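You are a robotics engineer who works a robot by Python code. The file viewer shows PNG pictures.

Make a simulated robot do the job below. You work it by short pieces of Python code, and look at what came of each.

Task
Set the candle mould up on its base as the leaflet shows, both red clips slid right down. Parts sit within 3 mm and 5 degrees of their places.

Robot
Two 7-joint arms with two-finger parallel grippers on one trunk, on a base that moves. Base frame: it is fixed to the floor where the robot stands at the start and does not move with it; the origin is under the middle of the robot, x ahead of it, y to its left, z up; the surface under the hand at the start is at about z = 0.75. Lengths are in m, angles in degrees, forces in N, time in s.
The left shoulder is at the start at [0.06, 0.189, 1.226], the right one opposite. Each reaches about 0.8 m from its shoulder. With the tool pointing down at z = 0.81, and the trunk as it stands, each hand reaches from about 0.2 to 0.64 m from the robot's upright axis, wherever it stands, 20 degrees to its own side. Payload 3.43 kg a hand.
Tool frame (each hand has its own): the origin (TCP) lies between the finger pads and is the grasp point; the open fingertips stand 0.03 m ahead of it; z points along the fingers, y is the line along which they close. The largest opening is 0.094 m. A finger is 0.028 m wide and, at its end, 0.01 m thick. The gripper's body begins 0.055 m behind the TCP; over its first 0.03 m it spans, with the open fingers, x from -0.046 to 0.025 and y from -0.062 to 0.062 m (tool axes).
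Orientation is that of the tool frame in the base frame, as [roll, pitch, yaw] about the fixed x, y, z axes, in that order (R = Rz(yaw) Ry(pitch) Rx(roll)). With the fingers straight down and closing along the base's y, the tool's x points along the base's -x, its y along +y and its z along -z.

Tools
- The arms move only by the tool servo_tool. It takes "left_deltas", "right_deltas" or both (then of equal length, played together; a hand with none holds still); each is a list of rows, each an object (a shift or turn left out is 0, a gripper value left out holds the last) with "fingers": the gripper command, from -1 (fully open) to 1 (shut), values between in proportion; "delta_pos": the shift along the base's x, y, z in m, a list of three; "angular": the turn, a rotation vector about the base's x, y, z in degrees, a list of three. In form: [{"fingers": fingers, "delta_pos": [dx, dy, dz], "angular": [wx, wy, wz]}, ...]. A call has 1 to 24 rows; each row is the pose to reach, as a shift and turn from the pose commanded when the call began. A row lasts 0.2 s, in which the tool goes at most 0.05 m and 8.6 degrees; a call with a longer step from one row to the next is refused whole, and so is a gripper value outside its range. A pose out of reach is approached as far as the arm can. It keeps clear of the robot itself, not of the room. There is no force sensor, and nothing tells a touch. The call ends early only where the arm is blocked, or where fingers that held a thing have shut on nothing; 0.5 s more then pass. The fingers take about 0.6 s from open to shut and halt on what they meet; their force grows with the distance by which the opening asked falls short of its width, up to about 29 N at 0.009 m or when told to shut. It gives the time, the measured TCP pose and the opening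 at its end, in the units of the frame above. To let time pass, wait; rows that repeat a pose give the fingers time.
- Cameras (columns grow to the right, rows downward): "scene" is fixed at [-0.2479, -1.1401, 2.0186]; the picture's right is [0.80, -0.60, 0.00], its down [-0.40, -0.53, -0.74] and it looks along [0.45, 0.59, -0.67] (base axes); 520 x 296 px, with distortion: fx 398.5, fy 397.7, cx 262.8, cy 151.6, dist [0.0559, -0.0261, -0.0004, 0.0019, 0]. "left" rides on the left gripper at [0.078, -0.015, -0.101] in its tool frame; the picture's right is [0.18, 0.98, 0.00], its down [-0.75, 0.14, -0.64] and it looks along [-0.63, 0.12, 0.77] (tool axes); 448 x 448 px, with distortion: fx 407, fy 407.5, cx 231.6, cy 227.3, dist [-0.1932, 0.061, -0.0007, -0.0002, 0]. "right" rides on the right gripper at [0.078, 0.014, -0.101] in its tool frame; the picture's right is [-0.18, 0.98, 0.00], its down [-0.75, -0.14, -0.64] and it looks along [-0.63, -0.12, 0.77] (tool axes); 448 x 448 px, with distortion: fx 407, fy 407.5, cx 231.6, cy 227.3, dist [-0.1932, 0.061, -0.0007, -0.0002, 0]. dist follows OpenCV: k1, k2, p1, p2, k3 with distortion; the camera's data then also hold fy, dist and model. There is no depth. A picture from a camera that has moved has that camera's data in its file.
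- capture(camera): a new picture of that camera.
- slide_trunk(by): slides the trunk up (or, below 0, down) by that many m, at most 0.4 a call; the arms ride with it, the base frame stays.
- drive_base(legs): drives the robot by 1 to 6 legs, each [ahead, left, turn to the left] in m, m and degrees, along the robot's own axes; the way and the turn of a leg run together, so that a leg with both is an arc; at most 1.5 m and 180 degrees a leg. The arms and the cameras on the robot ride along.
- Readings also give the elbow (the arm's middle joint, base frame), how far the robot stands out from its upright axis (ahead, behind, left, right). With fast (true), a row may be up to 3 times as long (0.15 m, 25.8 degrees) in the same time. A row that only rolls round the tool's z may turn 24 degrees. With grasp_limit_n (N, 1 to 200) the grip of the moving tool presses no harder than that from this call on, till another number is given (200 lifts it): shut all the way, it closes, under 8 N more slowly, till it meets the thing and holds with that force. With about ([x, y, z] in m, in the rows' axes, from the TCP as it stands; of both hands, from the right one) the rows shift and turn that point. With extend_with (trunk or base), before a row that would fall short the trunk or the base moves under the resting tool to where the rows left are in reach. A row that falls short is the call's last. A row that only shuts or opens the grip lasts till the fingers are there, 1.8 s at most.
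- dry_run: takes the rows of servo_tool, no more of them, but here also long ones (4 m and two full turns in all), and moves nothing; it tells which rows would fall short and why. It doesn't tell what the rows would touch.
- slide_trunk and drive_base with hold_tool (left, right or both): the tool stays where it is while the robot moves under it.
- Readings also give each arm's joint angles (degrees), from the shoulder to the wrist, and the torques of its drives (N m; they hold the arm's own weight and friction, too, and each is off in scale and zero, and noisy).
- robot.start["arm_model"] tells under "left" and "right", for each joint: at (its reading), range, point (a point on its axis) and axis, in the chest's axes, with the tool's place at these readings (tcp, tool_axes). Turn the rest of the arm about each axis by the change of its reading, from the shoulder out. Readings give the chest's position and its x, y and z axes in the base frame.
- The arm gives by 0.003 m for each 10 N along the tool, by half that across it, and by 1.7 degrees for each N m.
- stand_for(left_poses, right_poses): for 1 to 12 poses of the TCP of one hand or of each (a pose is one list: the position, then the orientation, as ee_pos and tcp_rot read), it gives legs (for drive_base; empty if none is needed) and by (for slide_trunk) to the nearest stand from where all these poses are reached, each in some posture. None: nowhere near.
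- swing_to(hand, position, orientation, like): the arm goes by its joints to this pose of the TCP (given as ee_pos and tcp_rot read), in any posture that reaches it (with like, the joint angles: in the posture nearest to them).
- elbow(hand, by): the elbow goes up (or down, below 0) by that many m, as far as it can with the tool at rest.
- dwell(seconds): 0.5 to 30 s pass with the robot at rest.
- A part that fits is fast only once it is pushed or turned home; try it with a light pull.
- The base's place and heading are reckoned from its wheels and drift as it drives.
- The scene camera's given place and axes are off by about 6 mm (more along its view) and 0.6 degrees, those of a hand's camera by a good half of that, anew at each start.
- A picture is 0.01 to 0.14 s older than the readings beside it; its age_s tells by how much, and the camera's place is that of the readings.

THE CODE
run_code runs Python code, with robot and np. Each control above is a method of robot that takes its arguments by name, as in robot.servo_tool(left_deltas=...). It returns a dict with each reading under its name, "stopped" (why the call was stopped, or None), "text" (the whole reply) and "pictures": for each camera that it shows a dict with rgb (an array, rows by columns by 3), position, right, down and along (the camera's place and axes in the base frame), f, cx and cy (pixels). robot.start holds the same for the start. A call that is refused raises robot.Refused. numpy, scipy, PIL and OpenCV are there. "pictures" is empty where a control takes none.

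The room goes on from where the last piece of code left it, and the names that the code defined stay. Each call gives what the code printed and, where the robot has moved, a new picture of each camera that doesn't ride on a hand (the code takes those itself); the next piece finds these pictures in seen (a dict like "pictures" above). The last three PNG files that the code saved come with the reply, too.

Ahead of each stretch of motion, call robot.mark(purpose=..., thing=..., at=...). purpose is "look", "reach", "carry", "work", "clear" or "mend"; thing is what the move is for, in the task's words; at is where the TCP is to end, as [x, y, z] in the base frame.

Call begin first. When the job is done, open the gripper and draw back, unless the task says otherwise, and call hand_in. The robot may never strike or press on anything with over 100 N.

Request:
begin()

```text
The code runs in /workdir/runs/start0.
time: 0.0
left_ee_pos: [0.435, 0.0534, 1.058]
left_tcp_rot: [179.9, -0.1, 180.0]
left_gripper_width: 0.0941
left_joint angles: [-19.9, 27.0, 16.5, 99.1, 0.0, 37.4, 19.9]
left_joint torques: [-1.22, -13.19, -8.37, -3.62, 0.06, -0.08, -0.1]
left_elbow: [0.2538, 0.1172, 1.46]
right_ee_pos: [0.3282, -0.251, 1.0475]
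right_tcp_rot: [180.0, -0.1, 180.0]
right_gripper_width: 0.094
right_joint angles: [13.1, -0.3, 40.5, 114.7, 0.0, 25.1, -13.1]
right_joint torques: [-0.28, -7.69, -8.13, -2.9, -0.03, 0.03, 0.03]
right_elbow: [0.1861, -0.2172, 1.4833]
trunk travel left (down, up): [-0.798, 0.192]
robot x, y, heading: [0.0006, -0.0004, -0.1]
stands out: [0.488, 0.23, 0.272, 0.314]
chest position: [0.0017, -0.0004, 1.2257]
chest axes: [[1.0, 0.0, -0.0013], [0.0, 1.0, 0.0006], [0.0013, -0.0006, 1.0]]
at 0 s; pictures: scene
```

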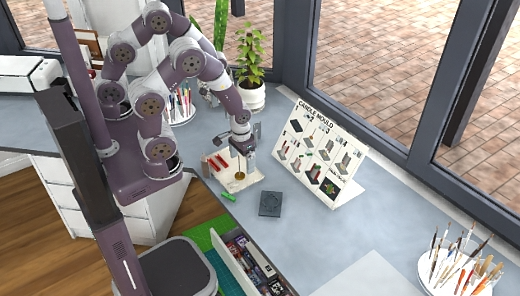

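```python
from PIL import Image
import cv2
print(robot.start.keys())
def save(p,name,s=2,crop=None):
    im=Image.fromarray(p['rgb'])
    if crop: im=im.crop(crop)
    im=im.resize((int(im.width*s),int(im.height*s)),Image.LANCZOS); im.save(name)
P={}
for c in ['scene','left','right']:
    r=robot.capture(camera=c); P[c]=r['pictures'][c]
    print({k:v for k,v in P[c].items() if k!='rgb'})
save(P['scene'],'s.png',5,(180,80,400,240))
save(P['left'],'l.png'); save(P['right'],'r.png')
print(robot.start['arm_model'])
```

```text
dict_keys(['stopped', 'text', 'time', 'left_ee_pos', 'left_tcp_rot', 'left_gripper_width', 'left_joint angles', 'left_joint torques', 'left_elbow', 'right_ee_pos', 'right_tcp_rot', 'right_gripper_width', 'right_joint angles', 'right_joint torques', 'right_elbow', 'trunk travel left (down, up)', 'robot x, y, heading', 'stands out', 'chest position', 'chest axes', 'pictures', 'arm_model'])
{'position': array([-0.2479, -1.1401,  2.0186]), 'right': array([ 0.7984, -0.6021,  0.    ]), 'down': array([-0.4016, -0.5326, -0.745 ]), 'along': array([ 0.4486,  0.5948, -0.667 ]), 'f': 398.5, 'cx': 262.8, 'cy': 151.6, 'fy': 397.7, 'dist': array([ 0.0559, -0.0261, -0.0004,  0.0019,  0.    ]), 'model': 'radial', 'age_s': 0.044}
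{'position': array([0.3594, 0.0374, 1.1597]), 'right': array([-1.837e-01,  9.830e-01,  8.000e-04]), 'down': array([0.754 , 0.1404, 0.6416]), 'along': array([ 0.6306,  0.1183, -0.7671]), 'f': 407.0, 'cx': 231.6, 'cy': 227.3, 'fy': 407.5, 'dist': array([-0.1932,  0.061 , -0.0007, -0.0002,  0.    ]), 'model': 'radial', 'age_s': 0.036}
{'position': array([ 0.251 , -0.2373,  1.1485]), 'right': array([1.830e-01, 9.831e-01, 6.000e-04]), 'down': array([ 0.7545, -0.1407,  0.6411]), 'along': array([ 0.6304, -0.1169, -0.7675]), 'f': 407.0, 'cx': 231.6, 'cy': 227.3, 'fy': 407.5, 'dist': array([-0.1932,  0.061 , -0.0007, -0.0002,  0.    ]), 'model': 'radial', 'age_s': 0.049}
{'left': {'at': [-19.89, 27.03, 16.5, 99.09, -0.01, 37.35, 19.9], 'range': [[-129.0, 129.0], [-18.0, 155.0], [-26.0, 95.0], [2.0, 147.0], [-164.0, 164.0], [-115.0, 55.0], [-172.0, 172.0]], 'point': [[0.0585, 0.1895, -0.0996], [0.0584, 0.1895, 0.0004], [0.126, 0.1651, 0.1419], [0.2524, 0.1194, 0.2333], [0.3278, 0.0921, 0.1857], [0.4329, 0.054, 0.0397], [0.4331, 0.054, -0.0303]], 'axis': [[-0.0013, 0.0006, 1.0], [0.3402, 0.9404, -0.0001], [0.3402, 0.9404, -0.0001], [0.3402, 0.9404, -0.0001], [-0.5718, 0.2069, 0.7938], [0.3404, 0.9403, 0.0001], [-0.0017, 0.0005, 1.0]], 'slides': [False, False, False, False, False, False, False], 'tcp': [0.4333, 0.0539, -0.1653], 'tool_axes': [[-1.0, 0.0, -0.0017], [0.0, 1.0, -0.0005], [0.0017, -0.0005, -1.0]]}, 'right': {'at': [13.09, -0.3, 40.46, 114.7, 0.0, 25.13, -13.09], 'range': [[-129.0, 129.0], [-18.0, 155.0], [-26.0, 95.0], [2.0, 147.0], [-164.0, 164.0], [-115.0, 55.0], [-172.0, 172.0]], 'point': [[0.0585, -0.1882, -0.0994], [0.0584, -0.1881, 0.0006], [0.0573, -0.1879, 0.1593], [0.1827, -0.217, 0.2585], [0.2492, -0.2325, 0.195], [0.3256, -0.2502, 0.0286], [0.3257, -0.2503, -0.0414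]], 'axis': [[0.0013, -0.0006, -1.0], [0.2264, 0.974, -0.0002], [0.2264, 0.974, -0.0002], [0.2264, 0.974, -0.0002], [0.4151, -0.0967, -0.9046], [0.2264, 0.974, -0.0002], [0.0017, -0.0006, -1.0]], 'slides': [False, False, False, False, False, False, False], 'tcp': [0.3259, -0.2504, -0.1764], 'tool_axes': [[-1.0, -0.0001, -0.0017], [-0.0001, 1.0, -0.0006], [0.0017, -0.0006, -1.0]]}}
at 0 s; pictures: s.png, l.png, r.png
```

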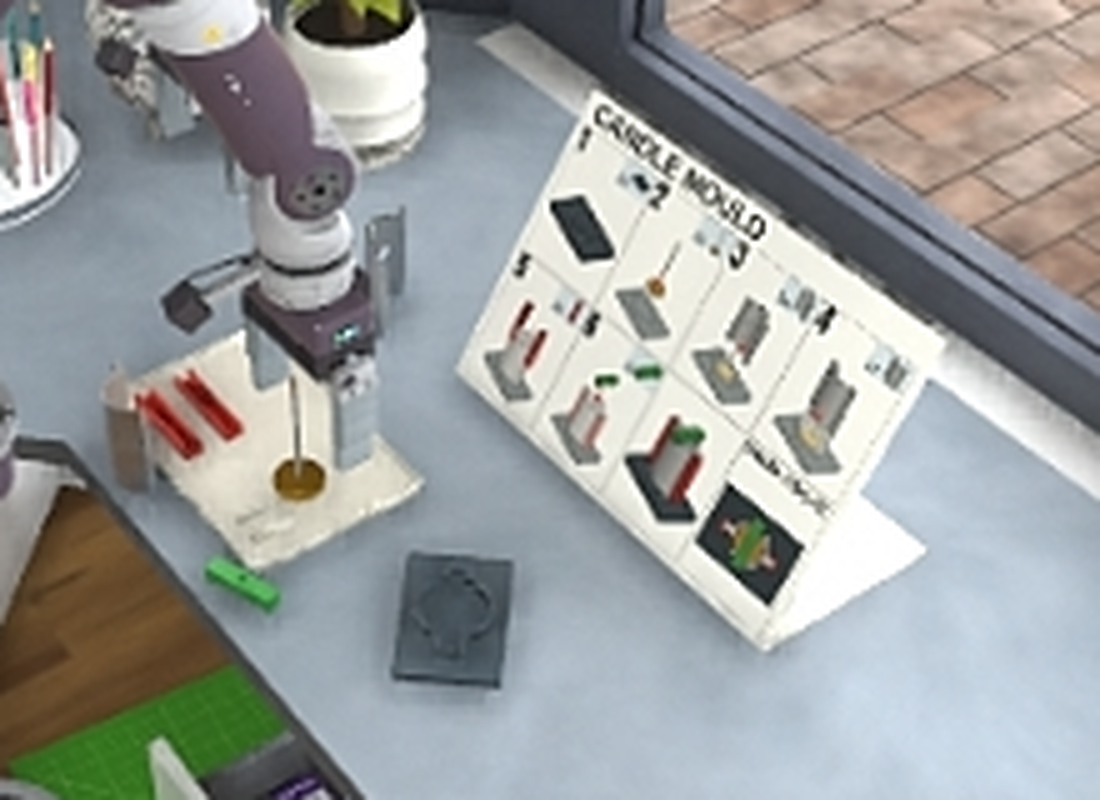

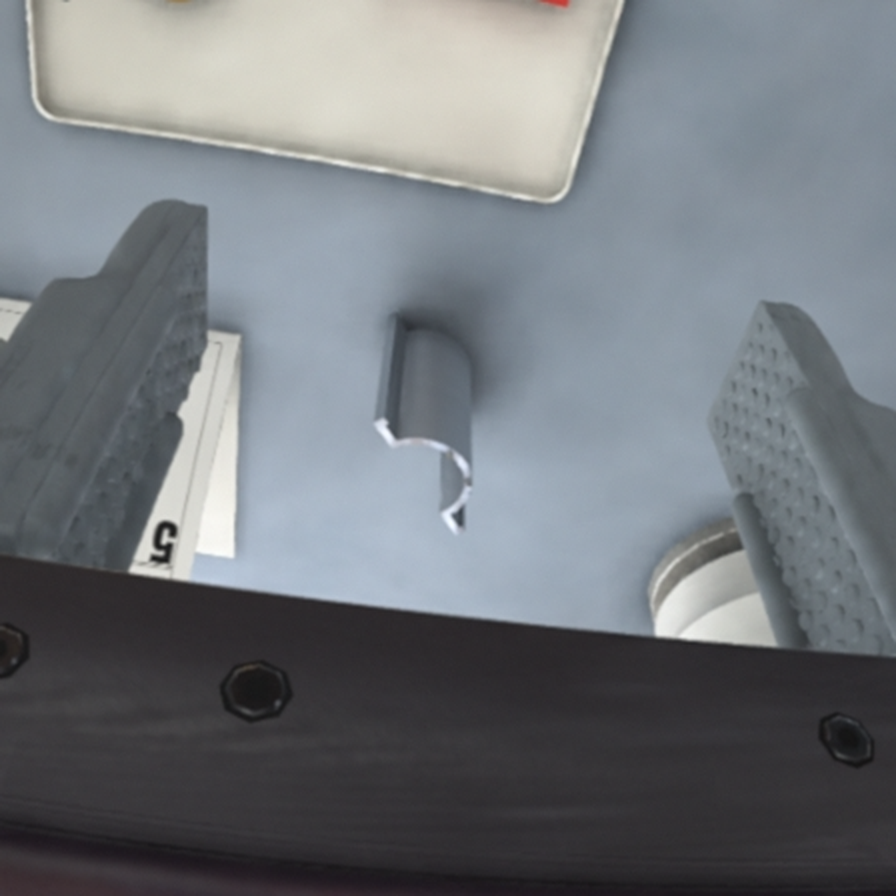

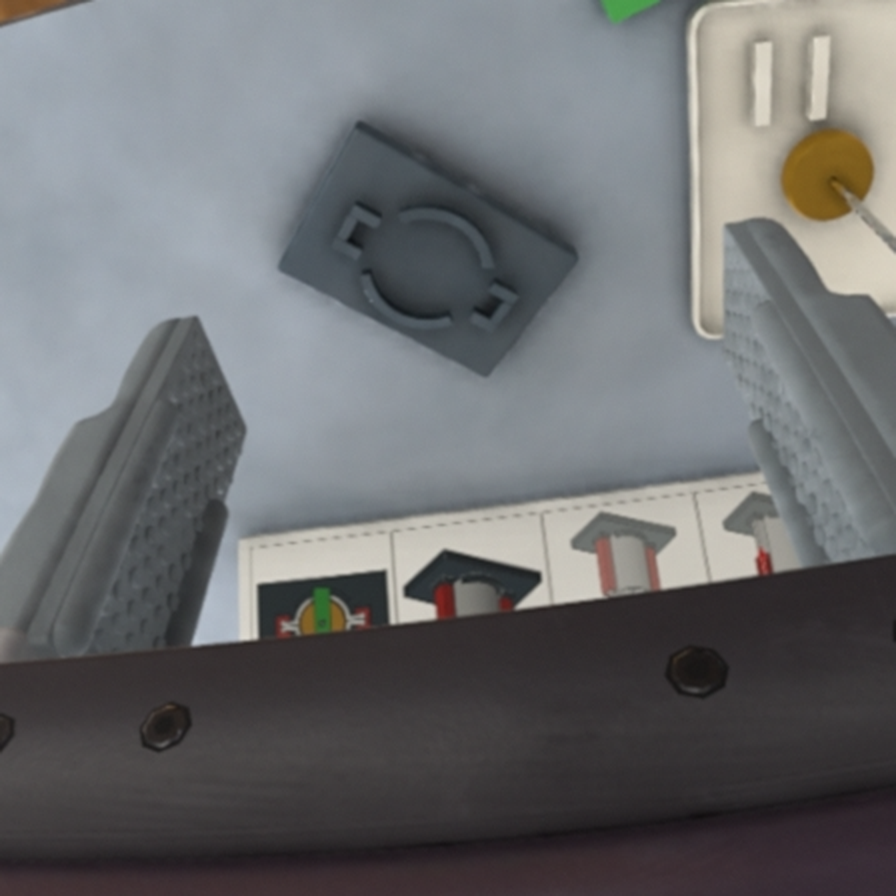

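```python
from scipy.spatial.transform import Rotation as Rot
np.set_printoptions(precision=4,suppress=True,linewidth=150)
def KD(p): return np.array([[p['f'],0,p['cx']],[0,p['fy'],p['cy']],[0,0,1.]]),np.array(p['dist'],float)
def RC(p): return np.array([p['right'],p['down'],p['along']],float)
def ray(p,uv):
    K,D=KD(p)
    n=cv2.undistortPointsIter(np.array(uv,float).reshape(-1,1,2),K,D,None,None,(3,50,1e-9)).reshape(-1,2)
    d=np.c_[n,np.ones(len(n))]@RC(p)
    return d/np.linalg.norm(d,axis=1)[:,None]
def bp(p,uv,z):
    d=ray(p,uv); o=np.array(p['position'])
    return o+d*((z-o[2])/d[:,2])[:,None]
def proj(p,X):
    K,D=KD(p); Xc=(np.array(X,float).reshape(-1,3)-p['position'])@RC(p).T
    return cv2.projectPoints(Xc,np.zeros(3),np.zeros(3),K,D)[0].reshape(-1,2)
def tri(obs):
    A=np.zeros((3,3));b=np.zeros(3)
    for p,uv in obs:
        d=ray(p,uv)[0];M=np.eye(3)-np.outer(d,d);A+=M;b+=M@p['position']
    X=np.linalg.solve(A,b)
    return X,[proj(p,X)[0]-uv for p,uv in obs]
def ortho(p,cx,cy,z,half,res=0.0003):
    n=int(2*half/res)
    a=(np.arange(n)-n/2+.5)*res
    YY,XX=np.meshgrid(cy-a,cx-a)
    uv=proj(p,np.c_[XX.ravel(),YY.ravel(),np.full(n*n,z)]).reshape(n,n,2).astype(np.float32)
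    return cv2.remap(p['rgb'],uv[...,0],uv[...,1],cv2.INTER_CUBIC)
S0,L0,R0=P['scene'],P['left'],P['right']
sc=lambda u,v:(180+u/5-.5,80+v/5-.5)
for n,uv in dict(base_c1=(410,553),base_c2=(515,560),base_c3=(500,684),base_c4=(392,678),disc=(300,480),green1=(212,565),green2=(272,595),half1=(130,487),half2=(385,300),clip1a=(145,395),clip1b=(192,455),clip2a=(185,375),clip2b=(235,435),leafL=(457,372),leafR=(765,650)).items():
    print(n,bp(S0,sc(*uv),0.755))
print(bp(R0,np.array([[358,124],[577,258],[487,376],[279,268],[828,174],[240,540],[620,20]])/2,0.76))
print(bp(L0,np.array([[398,315],[240,335]])/2,0.75))
save(S0,'s.png',9,(265,90,375,215))
save(S0,'s2.png',10,(190,110,290,225))
save(S0,'s3.png',3)
```

```text
base_c1 [[ 0.4481 -0.2079  0.755 ]]
base_c2 [[ 0.5149 -0.2684  0.755 ]]
base_c3 [[ 0.4203 -0.3654  0.755 ]]
base_c4 [[ 0.3546 -0.3083  0.755 ]]
disc [[ 0.4228 -0.0785  0.755 ]]
green1 [[ 0.3051 -0.1174  0.755 ]]
green2 [[ 0.3269 -0.1764  0.755 ]]
half1 [[0.2975 0.0052 0.755 ]]
half2 [[0.6311 0.0768 0.755 ]]
clip1a [[0.3707 0.1006 0.755 ]]
clip1b [[0.363  0.0064 0.755 ]]
clip2a [[0.4153 0.1018 0.755 ]]
clip2b [[0.4082 0.0049 0.755 ]]
leafL [[ 0.6227 -0.0493  0.755 ]]
leafR [[ 0.6152 -0.4675  0.755 ]]
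[[ 0.3593 -0.3083  0.76  ]
 [ 0.4492 -0.2133  0.76  ]
 [ 0.5146 -0.2722  0.76  ]
 [ 0.4255 -0.369   0.76  ]
 [ 0.422  -0.0806  0.76  ]
 [ 0.6176 -0.4629  0.76  ]
 [ 0.3332 -0.1807  0.76  ]]
[[ 0.6     0.0443  0.75  ]
 [ 0.6296 -0.0467  0.75  ]]
at 0 s; pictures: s.png, s2.png, s3.png
```

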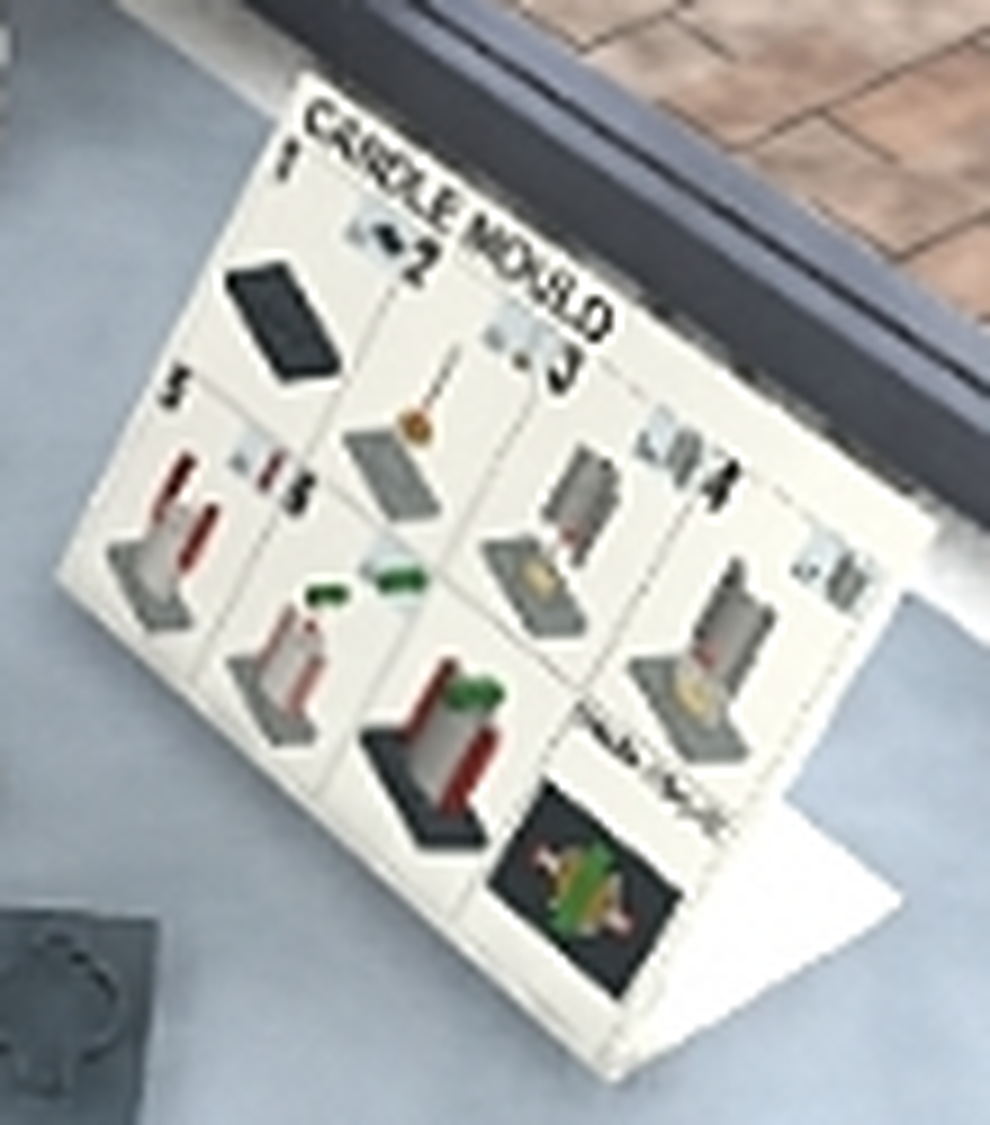

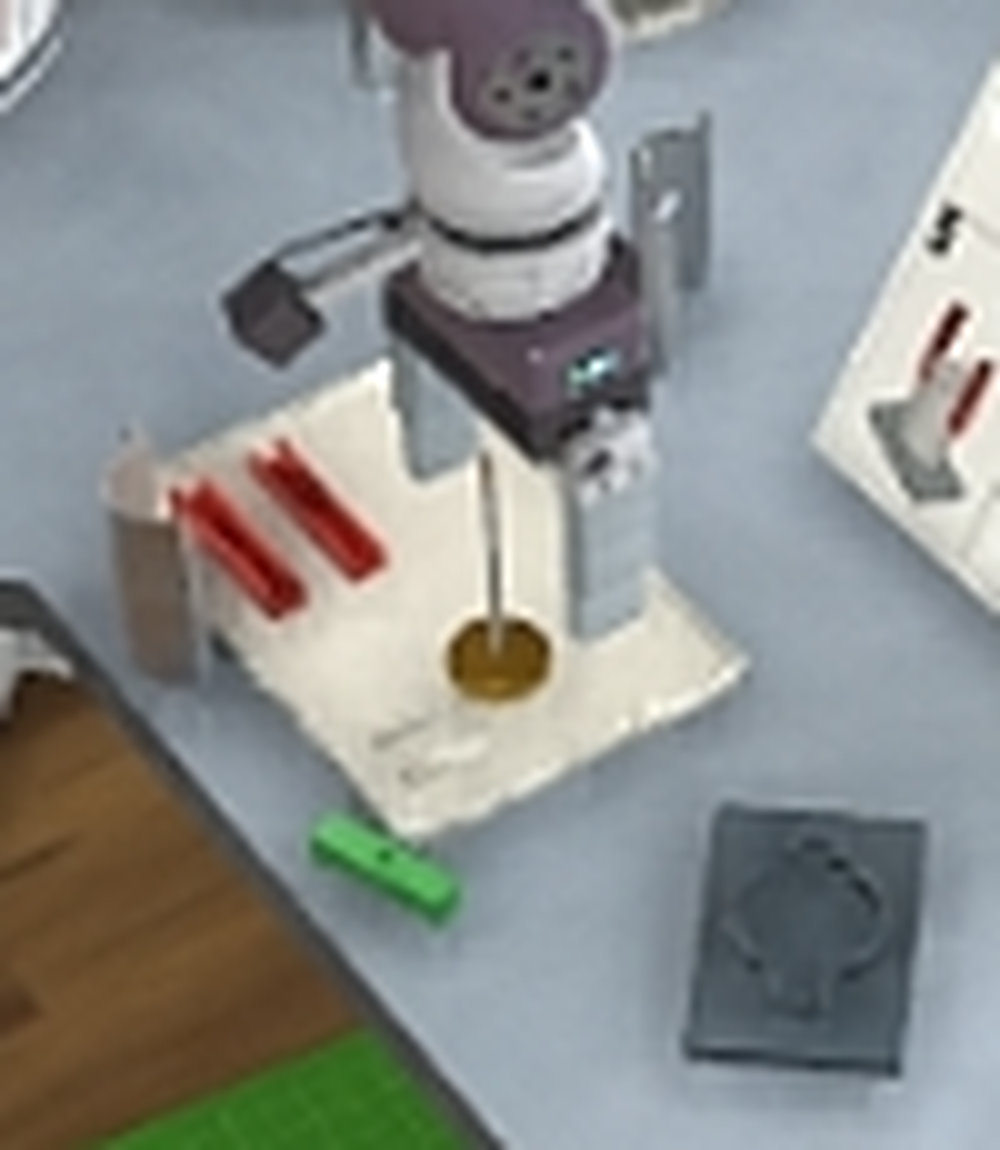

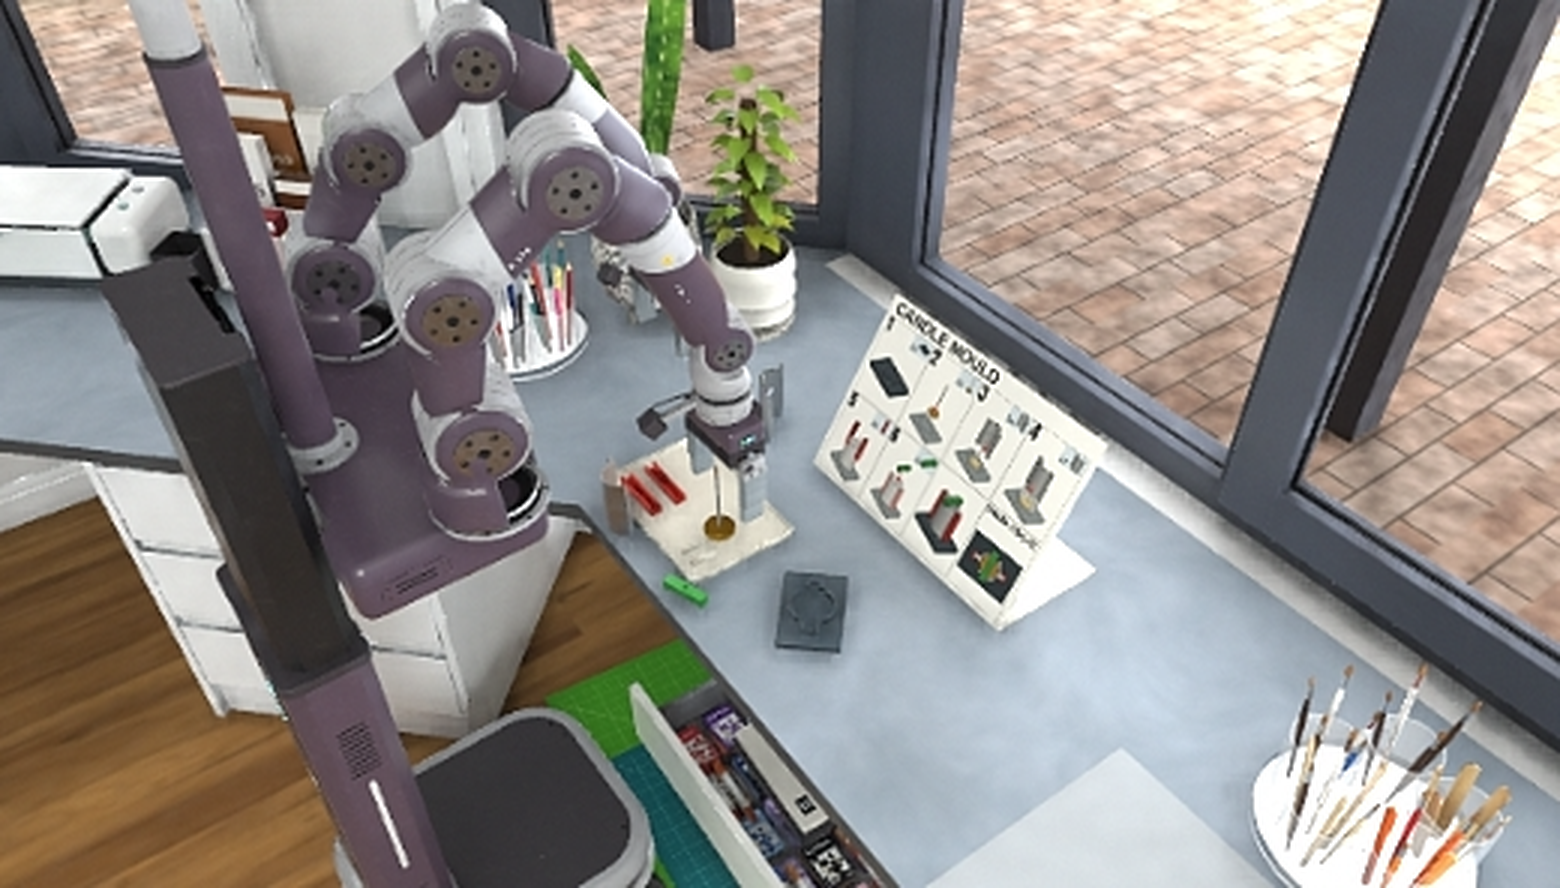

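```python
from scipy.spatial.transform import Slerp
def E(r): return Rot.from_euler('xyz',r,degrees=True)
def RV(v): return Rot.from_rotvec(np.array(v,float),degrees=True)
DOWN=E([180,0,180])
def Yaw(a): return RV([0,0,a])*DOWN
CMD={h:[np.array(robot.start[h+'_ee_pos'],float),E(robot.start[h+'_tcp_rot']),-1.0] for h in('left','right')}
LAST=robot.start
def G(w): return float(np.clip(1-2*w/0.094,-1,1))
def path(h,wps,v=0.035,w=7.0,n=None,blend=0.25):
    # wps: list of (pos,rot,grip); None keeps the last
    ps=[CMD[h][0]];rs=[CMD[h][1]];gs=[CMD[h][2]]
    for q in wps:
        q=list(q)+[None]*(3-len(q))
        ps.append(ps[-1] if q[0] is None else np.array(q[0],float)); rs.append(rs[-1] if q[1] is None else q[1]); gs.append(gs[-1] if q[2] is None else q[2])
    d=[max(np.linalg.norm(ps[i+1]-ps[i])/v,np.degrees((rs[i+1]*rs[i].inv()).magnitude())/w,1e-3) for i in range(len(ps)-1)]
    T=np.r_[0,np.cumsum(d)]
    if n is None: n=max(2,int(np.ceil(T[-1]+(2 if T[-1]>3 else 1))))
    sp=np.ones(n)
    if n>=5: sp[0]=sp[-1]=.35; sp[1]=sp[-2]=.75
    elif n>=3: sp[0]=sp[-1]=.6
    t=np.cumsum(sp)/sp.sum()*T[-1]; t[-1]=T[-1]
    sl=Slerp(T,Rot.concatenate(rs)); ps=np.array(ps)
    out=[]
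    for ti in t:
        out.append([np.array([np.interp(ti,T,ps[:,k]) for k in range(3)]),sl(min(ti,T[-1])),float(np.interp(ti,T,gs))])
    return out
def rows(h,pl):
    p0,r0,_=CMD[h]
    return [dict(fingers=g,delta_pos=[float(x) for x in p-p0],angular=[float(x) for x in (r*r0.inv()).as_rotvec(degrees=True)]) for p,r,g in pl]
def show(r,hs=('left','right')):
    print('t',r['time'],'stopped',r['stopped'],'chest',r['chest position'])
    for h in hs:
        print(h,r[h+'_ee_pos'],r[h+'_tcp_rot'],'w',r[h+'_gripper_width'],'err mm',np.round((np.array(r[h+'_ee_pos'])-CMD[h][0])*1000,1),'deg',np.round((E(r[h+'_tcp_rot'])*CMD[h][1].inv()).as_rotvec(degrees=True),2))
        print('   q',r[h+'_joint angles'],'tau',r[h+'_joint torques'])
def play(pls,quiet=False,**kw):
    global LAST
    n=len(next(iter(pls.values()))); k=int(np.ceil(n/24)); m=int(np.ceil(n/k))
    for i in range(0,n,m):
        a={h+'_deltas':rows(h,pl[i:i+m]) for h,pl in pls.items()}
        r=robot.servo_tool(**a,**kw); LAST=r
        for h,pl in pls.items(): CMD[h]=list(pl[i:i+m][-1])
        if r['stopped'] or 'short' in r['text']:
            print(r['text']); break
    if not quiet: show(r,list(pls))
    return r
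def move(h,wps,v=0.035,w=7.0,n=None,**kw): return play({h:path(h,wps,v,w,n)},**kw)
def move2(lw,rw,v=0.035,w=7.0,**kw):
    n=max(len(path('left',lw,v,w)),len(path('right',rw,v,w)))
    return play({'left':path('left',lw,v,w,n),'right':path('right',rw,v,w,n)},**kw)
def dry(h,wps):
    pl=path(h,wps); 
    if len(pl)>24: pl=path(h,wps,n=24)
    r=robot.dry_run(**{h+'_deltas':rows(h,pl)}); print(r['text']); return r
PICS=[]
def cap(c):
    r=robot.capture(camera=c); p=r['pictures'][c]
    p['cam']=c
    for h in('left','right'): p[h+'_pose']=(np.array(LAST[h+'_ee_pos']),E(LAST[h+'_tcp_rot']),LAST[h+'_gripper_width']); p[h+'_cmd']=list(CMD[h])
    PICS.append(p); return p
L0=cap('left');R0=cap('right')
def saveR(p,name,s=2):
    Image.fromarray(p['rgb'][::-1,::-1]).resize((int(448*s),)*2,Image.LANCZOS).save(name)
lw=[([0.28,0.04,0.98],RV([0,5,0])*DOWN)]
rw=[([0.38,-0.26,1.05],RV([0,0,7])*RV([0,-38,0])*DOWN)]
dry('left',lw);dry('right',rw)
```

```text
every row is in reach
every row is in reach
at 0 s; pictures: scene
```

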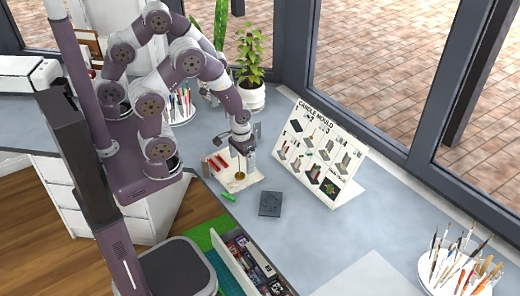

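```python
robot.mark(purpose='look',thing='leaflet and the mould parts',at=[0.38,-0.26,1.05])
move2(lw,rw)
L1=cap('left');R1=cap('right')
saveR(L1,'l.png',2.5);saveR(R1,'r.png',3)
```

```text
t 2.9 stopped None chest [0.0008, -0.0016, 1.2226]
left [0.2799, 0.0391, 0.9817] [-179.9, -5.0, -179.9] w 0.0941 err mm [-0.1 -0.9  1.7] deg [-0.1  -0.    0.11]
   q [-32.1, 21.8, 27.3, 121.7, 11.7, 13.6, 20.7] tau [-1.01, -10.34, -6.6, -1.63, 0.11, 0.05, -0.15]
right [0.3789, -0.2604, 1.0502] [-179.9, 38.0, -173.1] w 0.094 err mm [-1.1 -0.4  0.2] deg [-0.08 -0.01 -0.16]
   q [23.9, -17.2, 63.9, 114.7, 128.5, 23.7, -156.1] tau [-0.41, -5.29, -8.57, -3.13, 0.01, 0.62, 0.08]
at 3 s; pictures: scene, l.png, r.png
```

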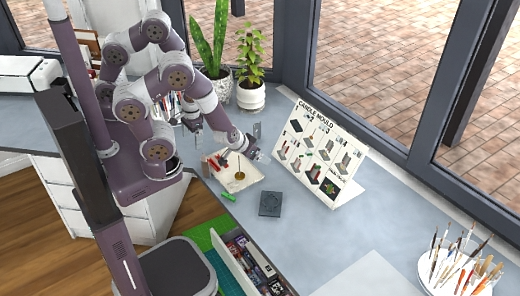

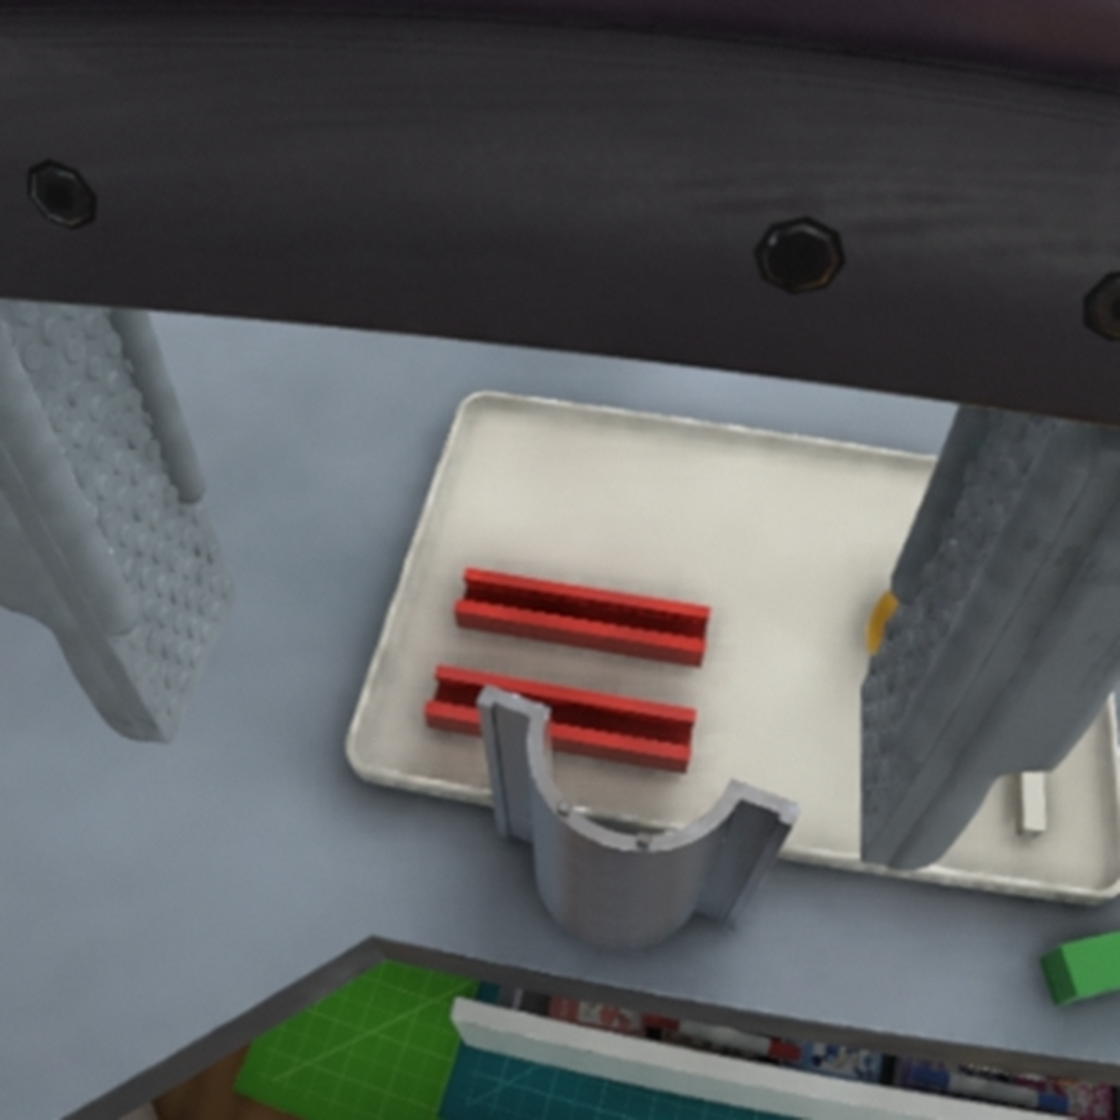

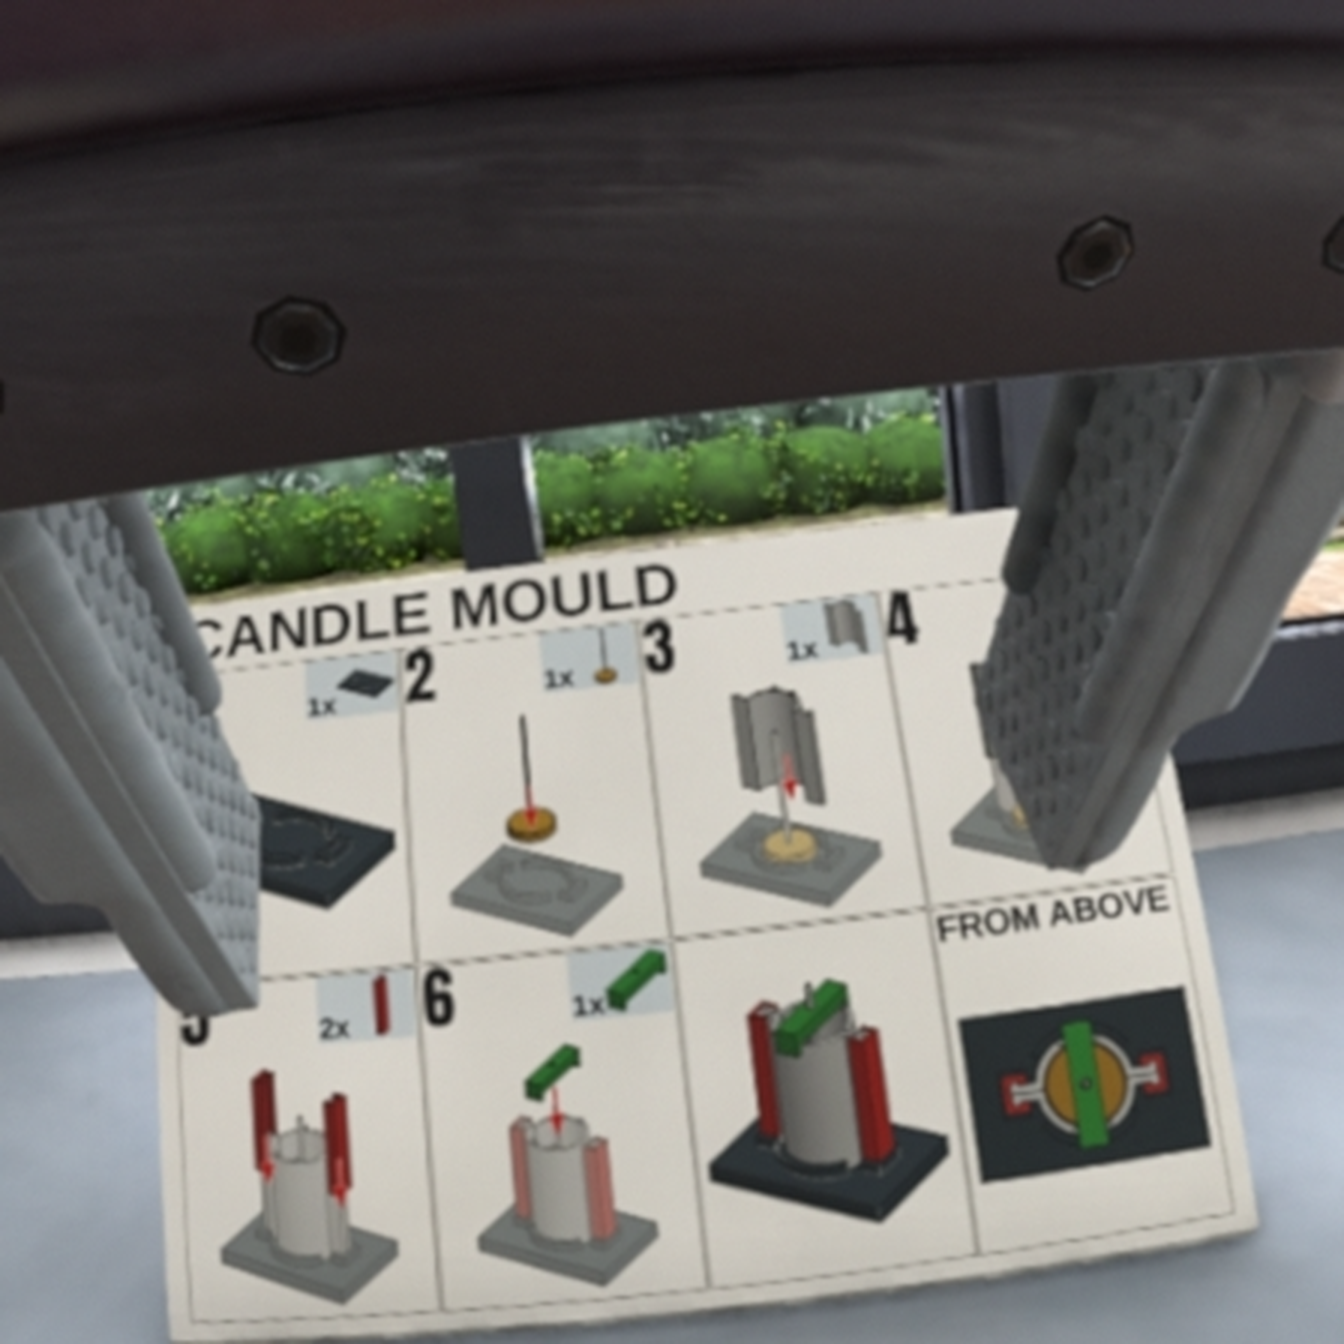

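```python
from PIL import ImageDraw
def zoom(p,name,box,s=None,pts=None,lines=None,rot=True,gain=1.0,grid=10):
    # box in raw px (u0,v0,u1,v1); shown turned by 180 deg if rot; ticks in raw px
    u0,v0,u1,v1=box
    if s is None: s=int(1100/max(u1-u0,v1-v0))
    a=np.clip(p['rgb'].astype(float)*gain,0,255).astype(np.uint8)
    im=Image.fromarray(a).crop(box).resize(((u1-u0)*s,(v1-v0)*s),Image.BICUBIC)
    if rot: im=im.rotate(180)
    W,H=im.size
    def T(u,v):
        x,y=(u-u0+.5)*s,(v-v0+.5)*s
        return (W-x,H-y) if rot else (x,y)
    d=ImageDraw.Draw(im)
    if grid:
        for u in range((u0//grid+1)*grid,u1,grid):
            x,_=T(u,v0); d.line([(x,0),(x,8)],fill=(255,255,0)); d.text((x-8,9),str(u),fill=(255,255,0))
        for v in range((v0//grid+1)*grid,v1,grid):
            _,y=T(u0,v); d.line([(0,y),(8,y)],fill=(255,255,0)); d.text((10,y-5),str(v),fill=(255,255,0))
    cols=[(0,255,0),(0,255,255),(255,0,255),(255,255,0),(255,128,0)]
    if lines is not None:
        for i,L in enumerate(lines):
            d.line([T(*q) for q in proj(p,L)],fill=cols[i%5],width=1)
    if pts is not None:
        for q in proj(p,pts):
            x,y=T(*q); d.ellipse([x-3,y-3,x+3,y+3],outline=(0,255,0))
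    im.save(name)
    def inv(xy):
        xy=np.array(xy,float).reshape(-1,2)
        if rot: xy=np.array([W,H])-xy
        return xy/s+[u0-.5,v0-.5]
    return inv
zoom(R1,'a.png',(35,30,220,135))
zoom(R1,'b.png',(210,5,385,135))
iv=zoom(L1,'c.png',(115,60,290,230))
```

```text
at 3 s; pictures: a.png, b.png, c.png
```

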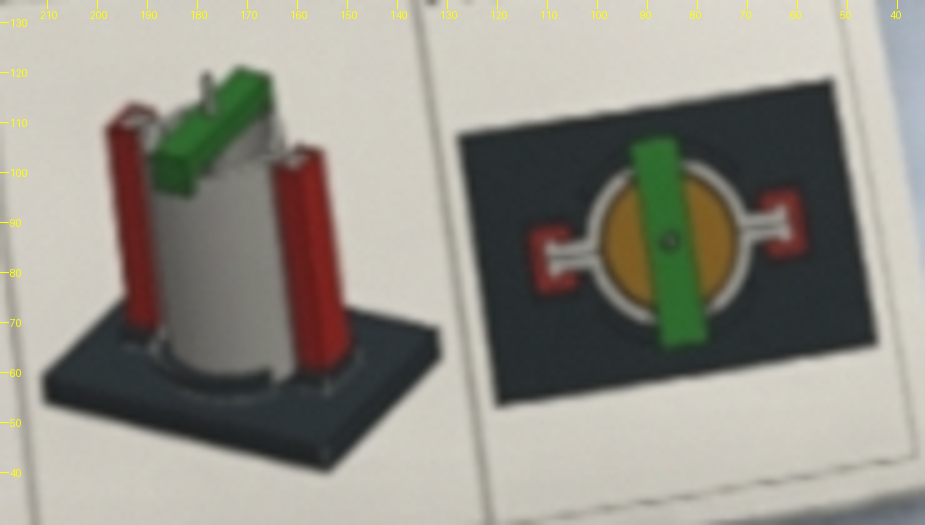

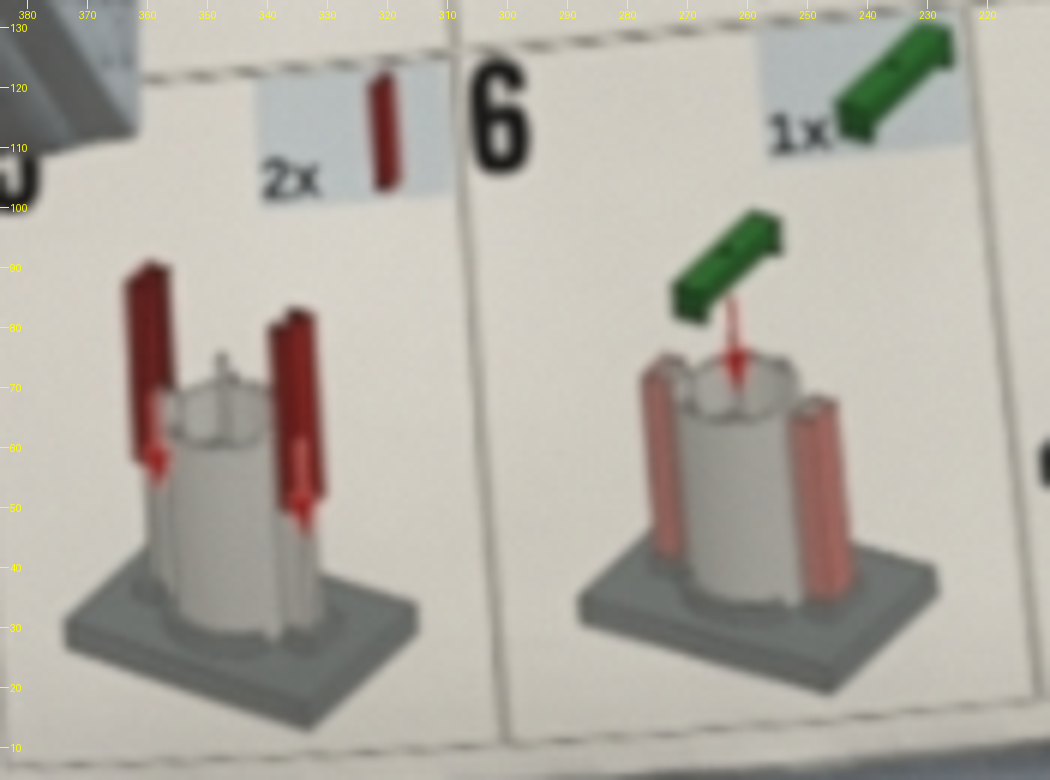

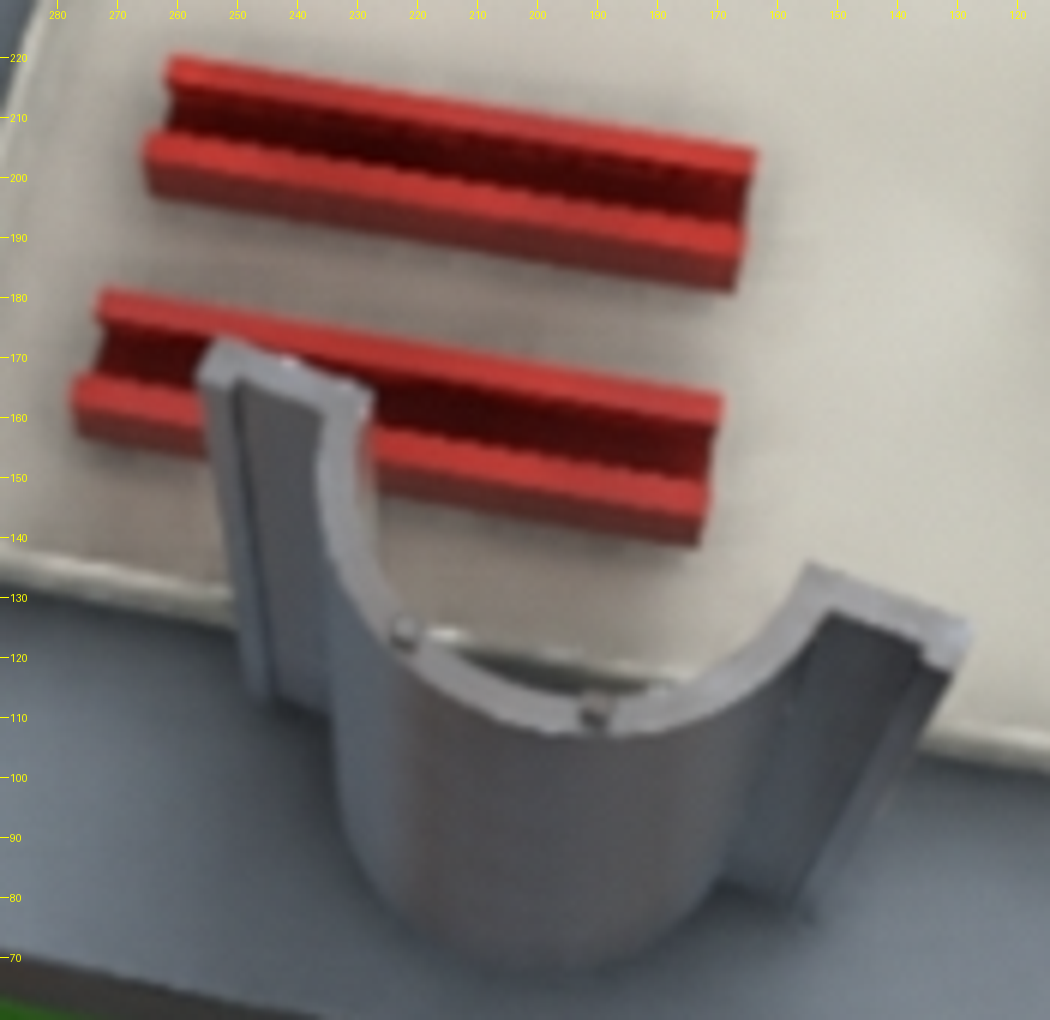

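```python
for z in (0.84,0.85,0.86):
    X=bp(L1,iv([(218,338),(198,378),(372,392),(812,560),(972,625),(950,672),(405,632),(595,705),(500,715),(510,682)]),z); print(z,X, np.linalg.norm(X[1]-X[5]),np.linalg.norm(X[2]-X[3]))
X=bp(L1,iv([(245,700),(795,908)]),0.75);print(X,np.linalg.norm(X[0]-X[1]))
print('clips',bp(L1,iv([(170,55),(758,148),(745,257),(142,158),(102,288),(724,395),(710,513),(72,403)]),0.765))
def toolcam(p,h):
    t,R,_=p[h+'_pose']; q=dict(p); M=R.as_matrix()
    q['position']=(p['position']-t)@M
    for k in('right','down','along'): q[k]=p[k]@M
    return q
for p,h in((L0,'left'),(L1,'left'),(R0,'right'),(R1,'right')):
    q=toolcam(p,h); print(q['position'],q['right'],q['along'])
iva=zoom(L1,'a.png',(0,90,130,300),gain=1.3)
ivb=zoom(L1,'b.png',(335,135,448,335),gain=1.3)
ivc=zoom(R0,'c.png',(130,50,300,200),gain=1.6)
```

```text
0.84 [[ 0.3355  0.0653  0.84  ]
 [ 0.3301  0.0664  0.84  ]
 [ 0.3319  0.0467  0.84  ]
 [ 0.3201 -0.0043  0.84  ]
 [ 0.3154 -0.0222  0.84  ]
 [ 0.3096 -0.0202  0.84  ]
 [ 0.3044  0.038   0.84  ]
 [ 0.2998  0.0169  0.84  ]
 [ 0.297   0.0266  0.84  ]
 [ 0.3008  0.0261  0.84  ]] 0.08900630598680676 0.0523075361261747
0.85 [[ 0.3305  0.0636  0.85  ]
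 [ 0.3253  0.0647  0.85  ]
 [ 0.3271  0.0457  0.85  ]
 [ 0.3158 -0.0032  0.85  ]
 [ 0.3112 -0.0204  0.85  ]
 [ 0.3057 -0.0185  0.85  ]
 [ 0.3007  0.0374  0.85  ]
 [ 0.2963  0.0171  0.85  ]
 [ 0.2936  0.0264  0.85  ]
 [ 0.2973  0.026   0.85  ]] 0.0854389189733075 0.05021104169225987
0.86 [[ 0.3256  0.0619  0.86  ]
 [ 0.3206  0.0629  0.86  ]
 [ 0.3223  0.0448  0.86  ]
 [ 0.3114 -0.0021  0.86  ]
 [ 0.307  -0.0186  0.86  ]
 [ 0.3018 -0.0167  0.86  ]
 [ 0.297   0.0368  0.86  ]
 [ 0.2928  0.0174  0.86  ]
 [ 0.2902  0.0263  0.86  ]
 [ 0.2937  0.0259  0.86  ]] 0.08187153195980822 0.04811454725834506
[[ 0.3235  0.0643  0.75  ]
 [ 0.307  -0.0168  0.75  ]] 0.08273938796774727
clips [[0.421  0.0965 0.765 ]
 [0.42   0.0018 0.765 ]
 [0.4002 0.0019 0.765 ]
 [0.4013 0.0964 0.765 ]
 [0.3778 0.0971 0.765 ]
 [0.3765 0.0027 0.765 ]
 [0.3575 0.0027 0.765 ]
 [0.3583 0.0969 0.765 ]]
[ 0.0758 -0.0158 -0.1016] [0.1837 0.983  0.0012] [-0.6319  0.117   0.7662]
[ 0.0774 -0.0162 -0.1014] [ 0.184   0.9829 -0.0009] [-0.6308  0.1188  0.7668]
[ 0.0774  0.0137 -0.1009] [-0.183   0.9831 -0.0009] [-0.6317 -0.1169  0.7664]
[ 0.0747  0.0139 -0.1005] [-0.183   0.9831 -0.003 ] [-0.632  -0.1153  0.7663]
at 3 s; pictures: a.png, b.png, c.png
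```

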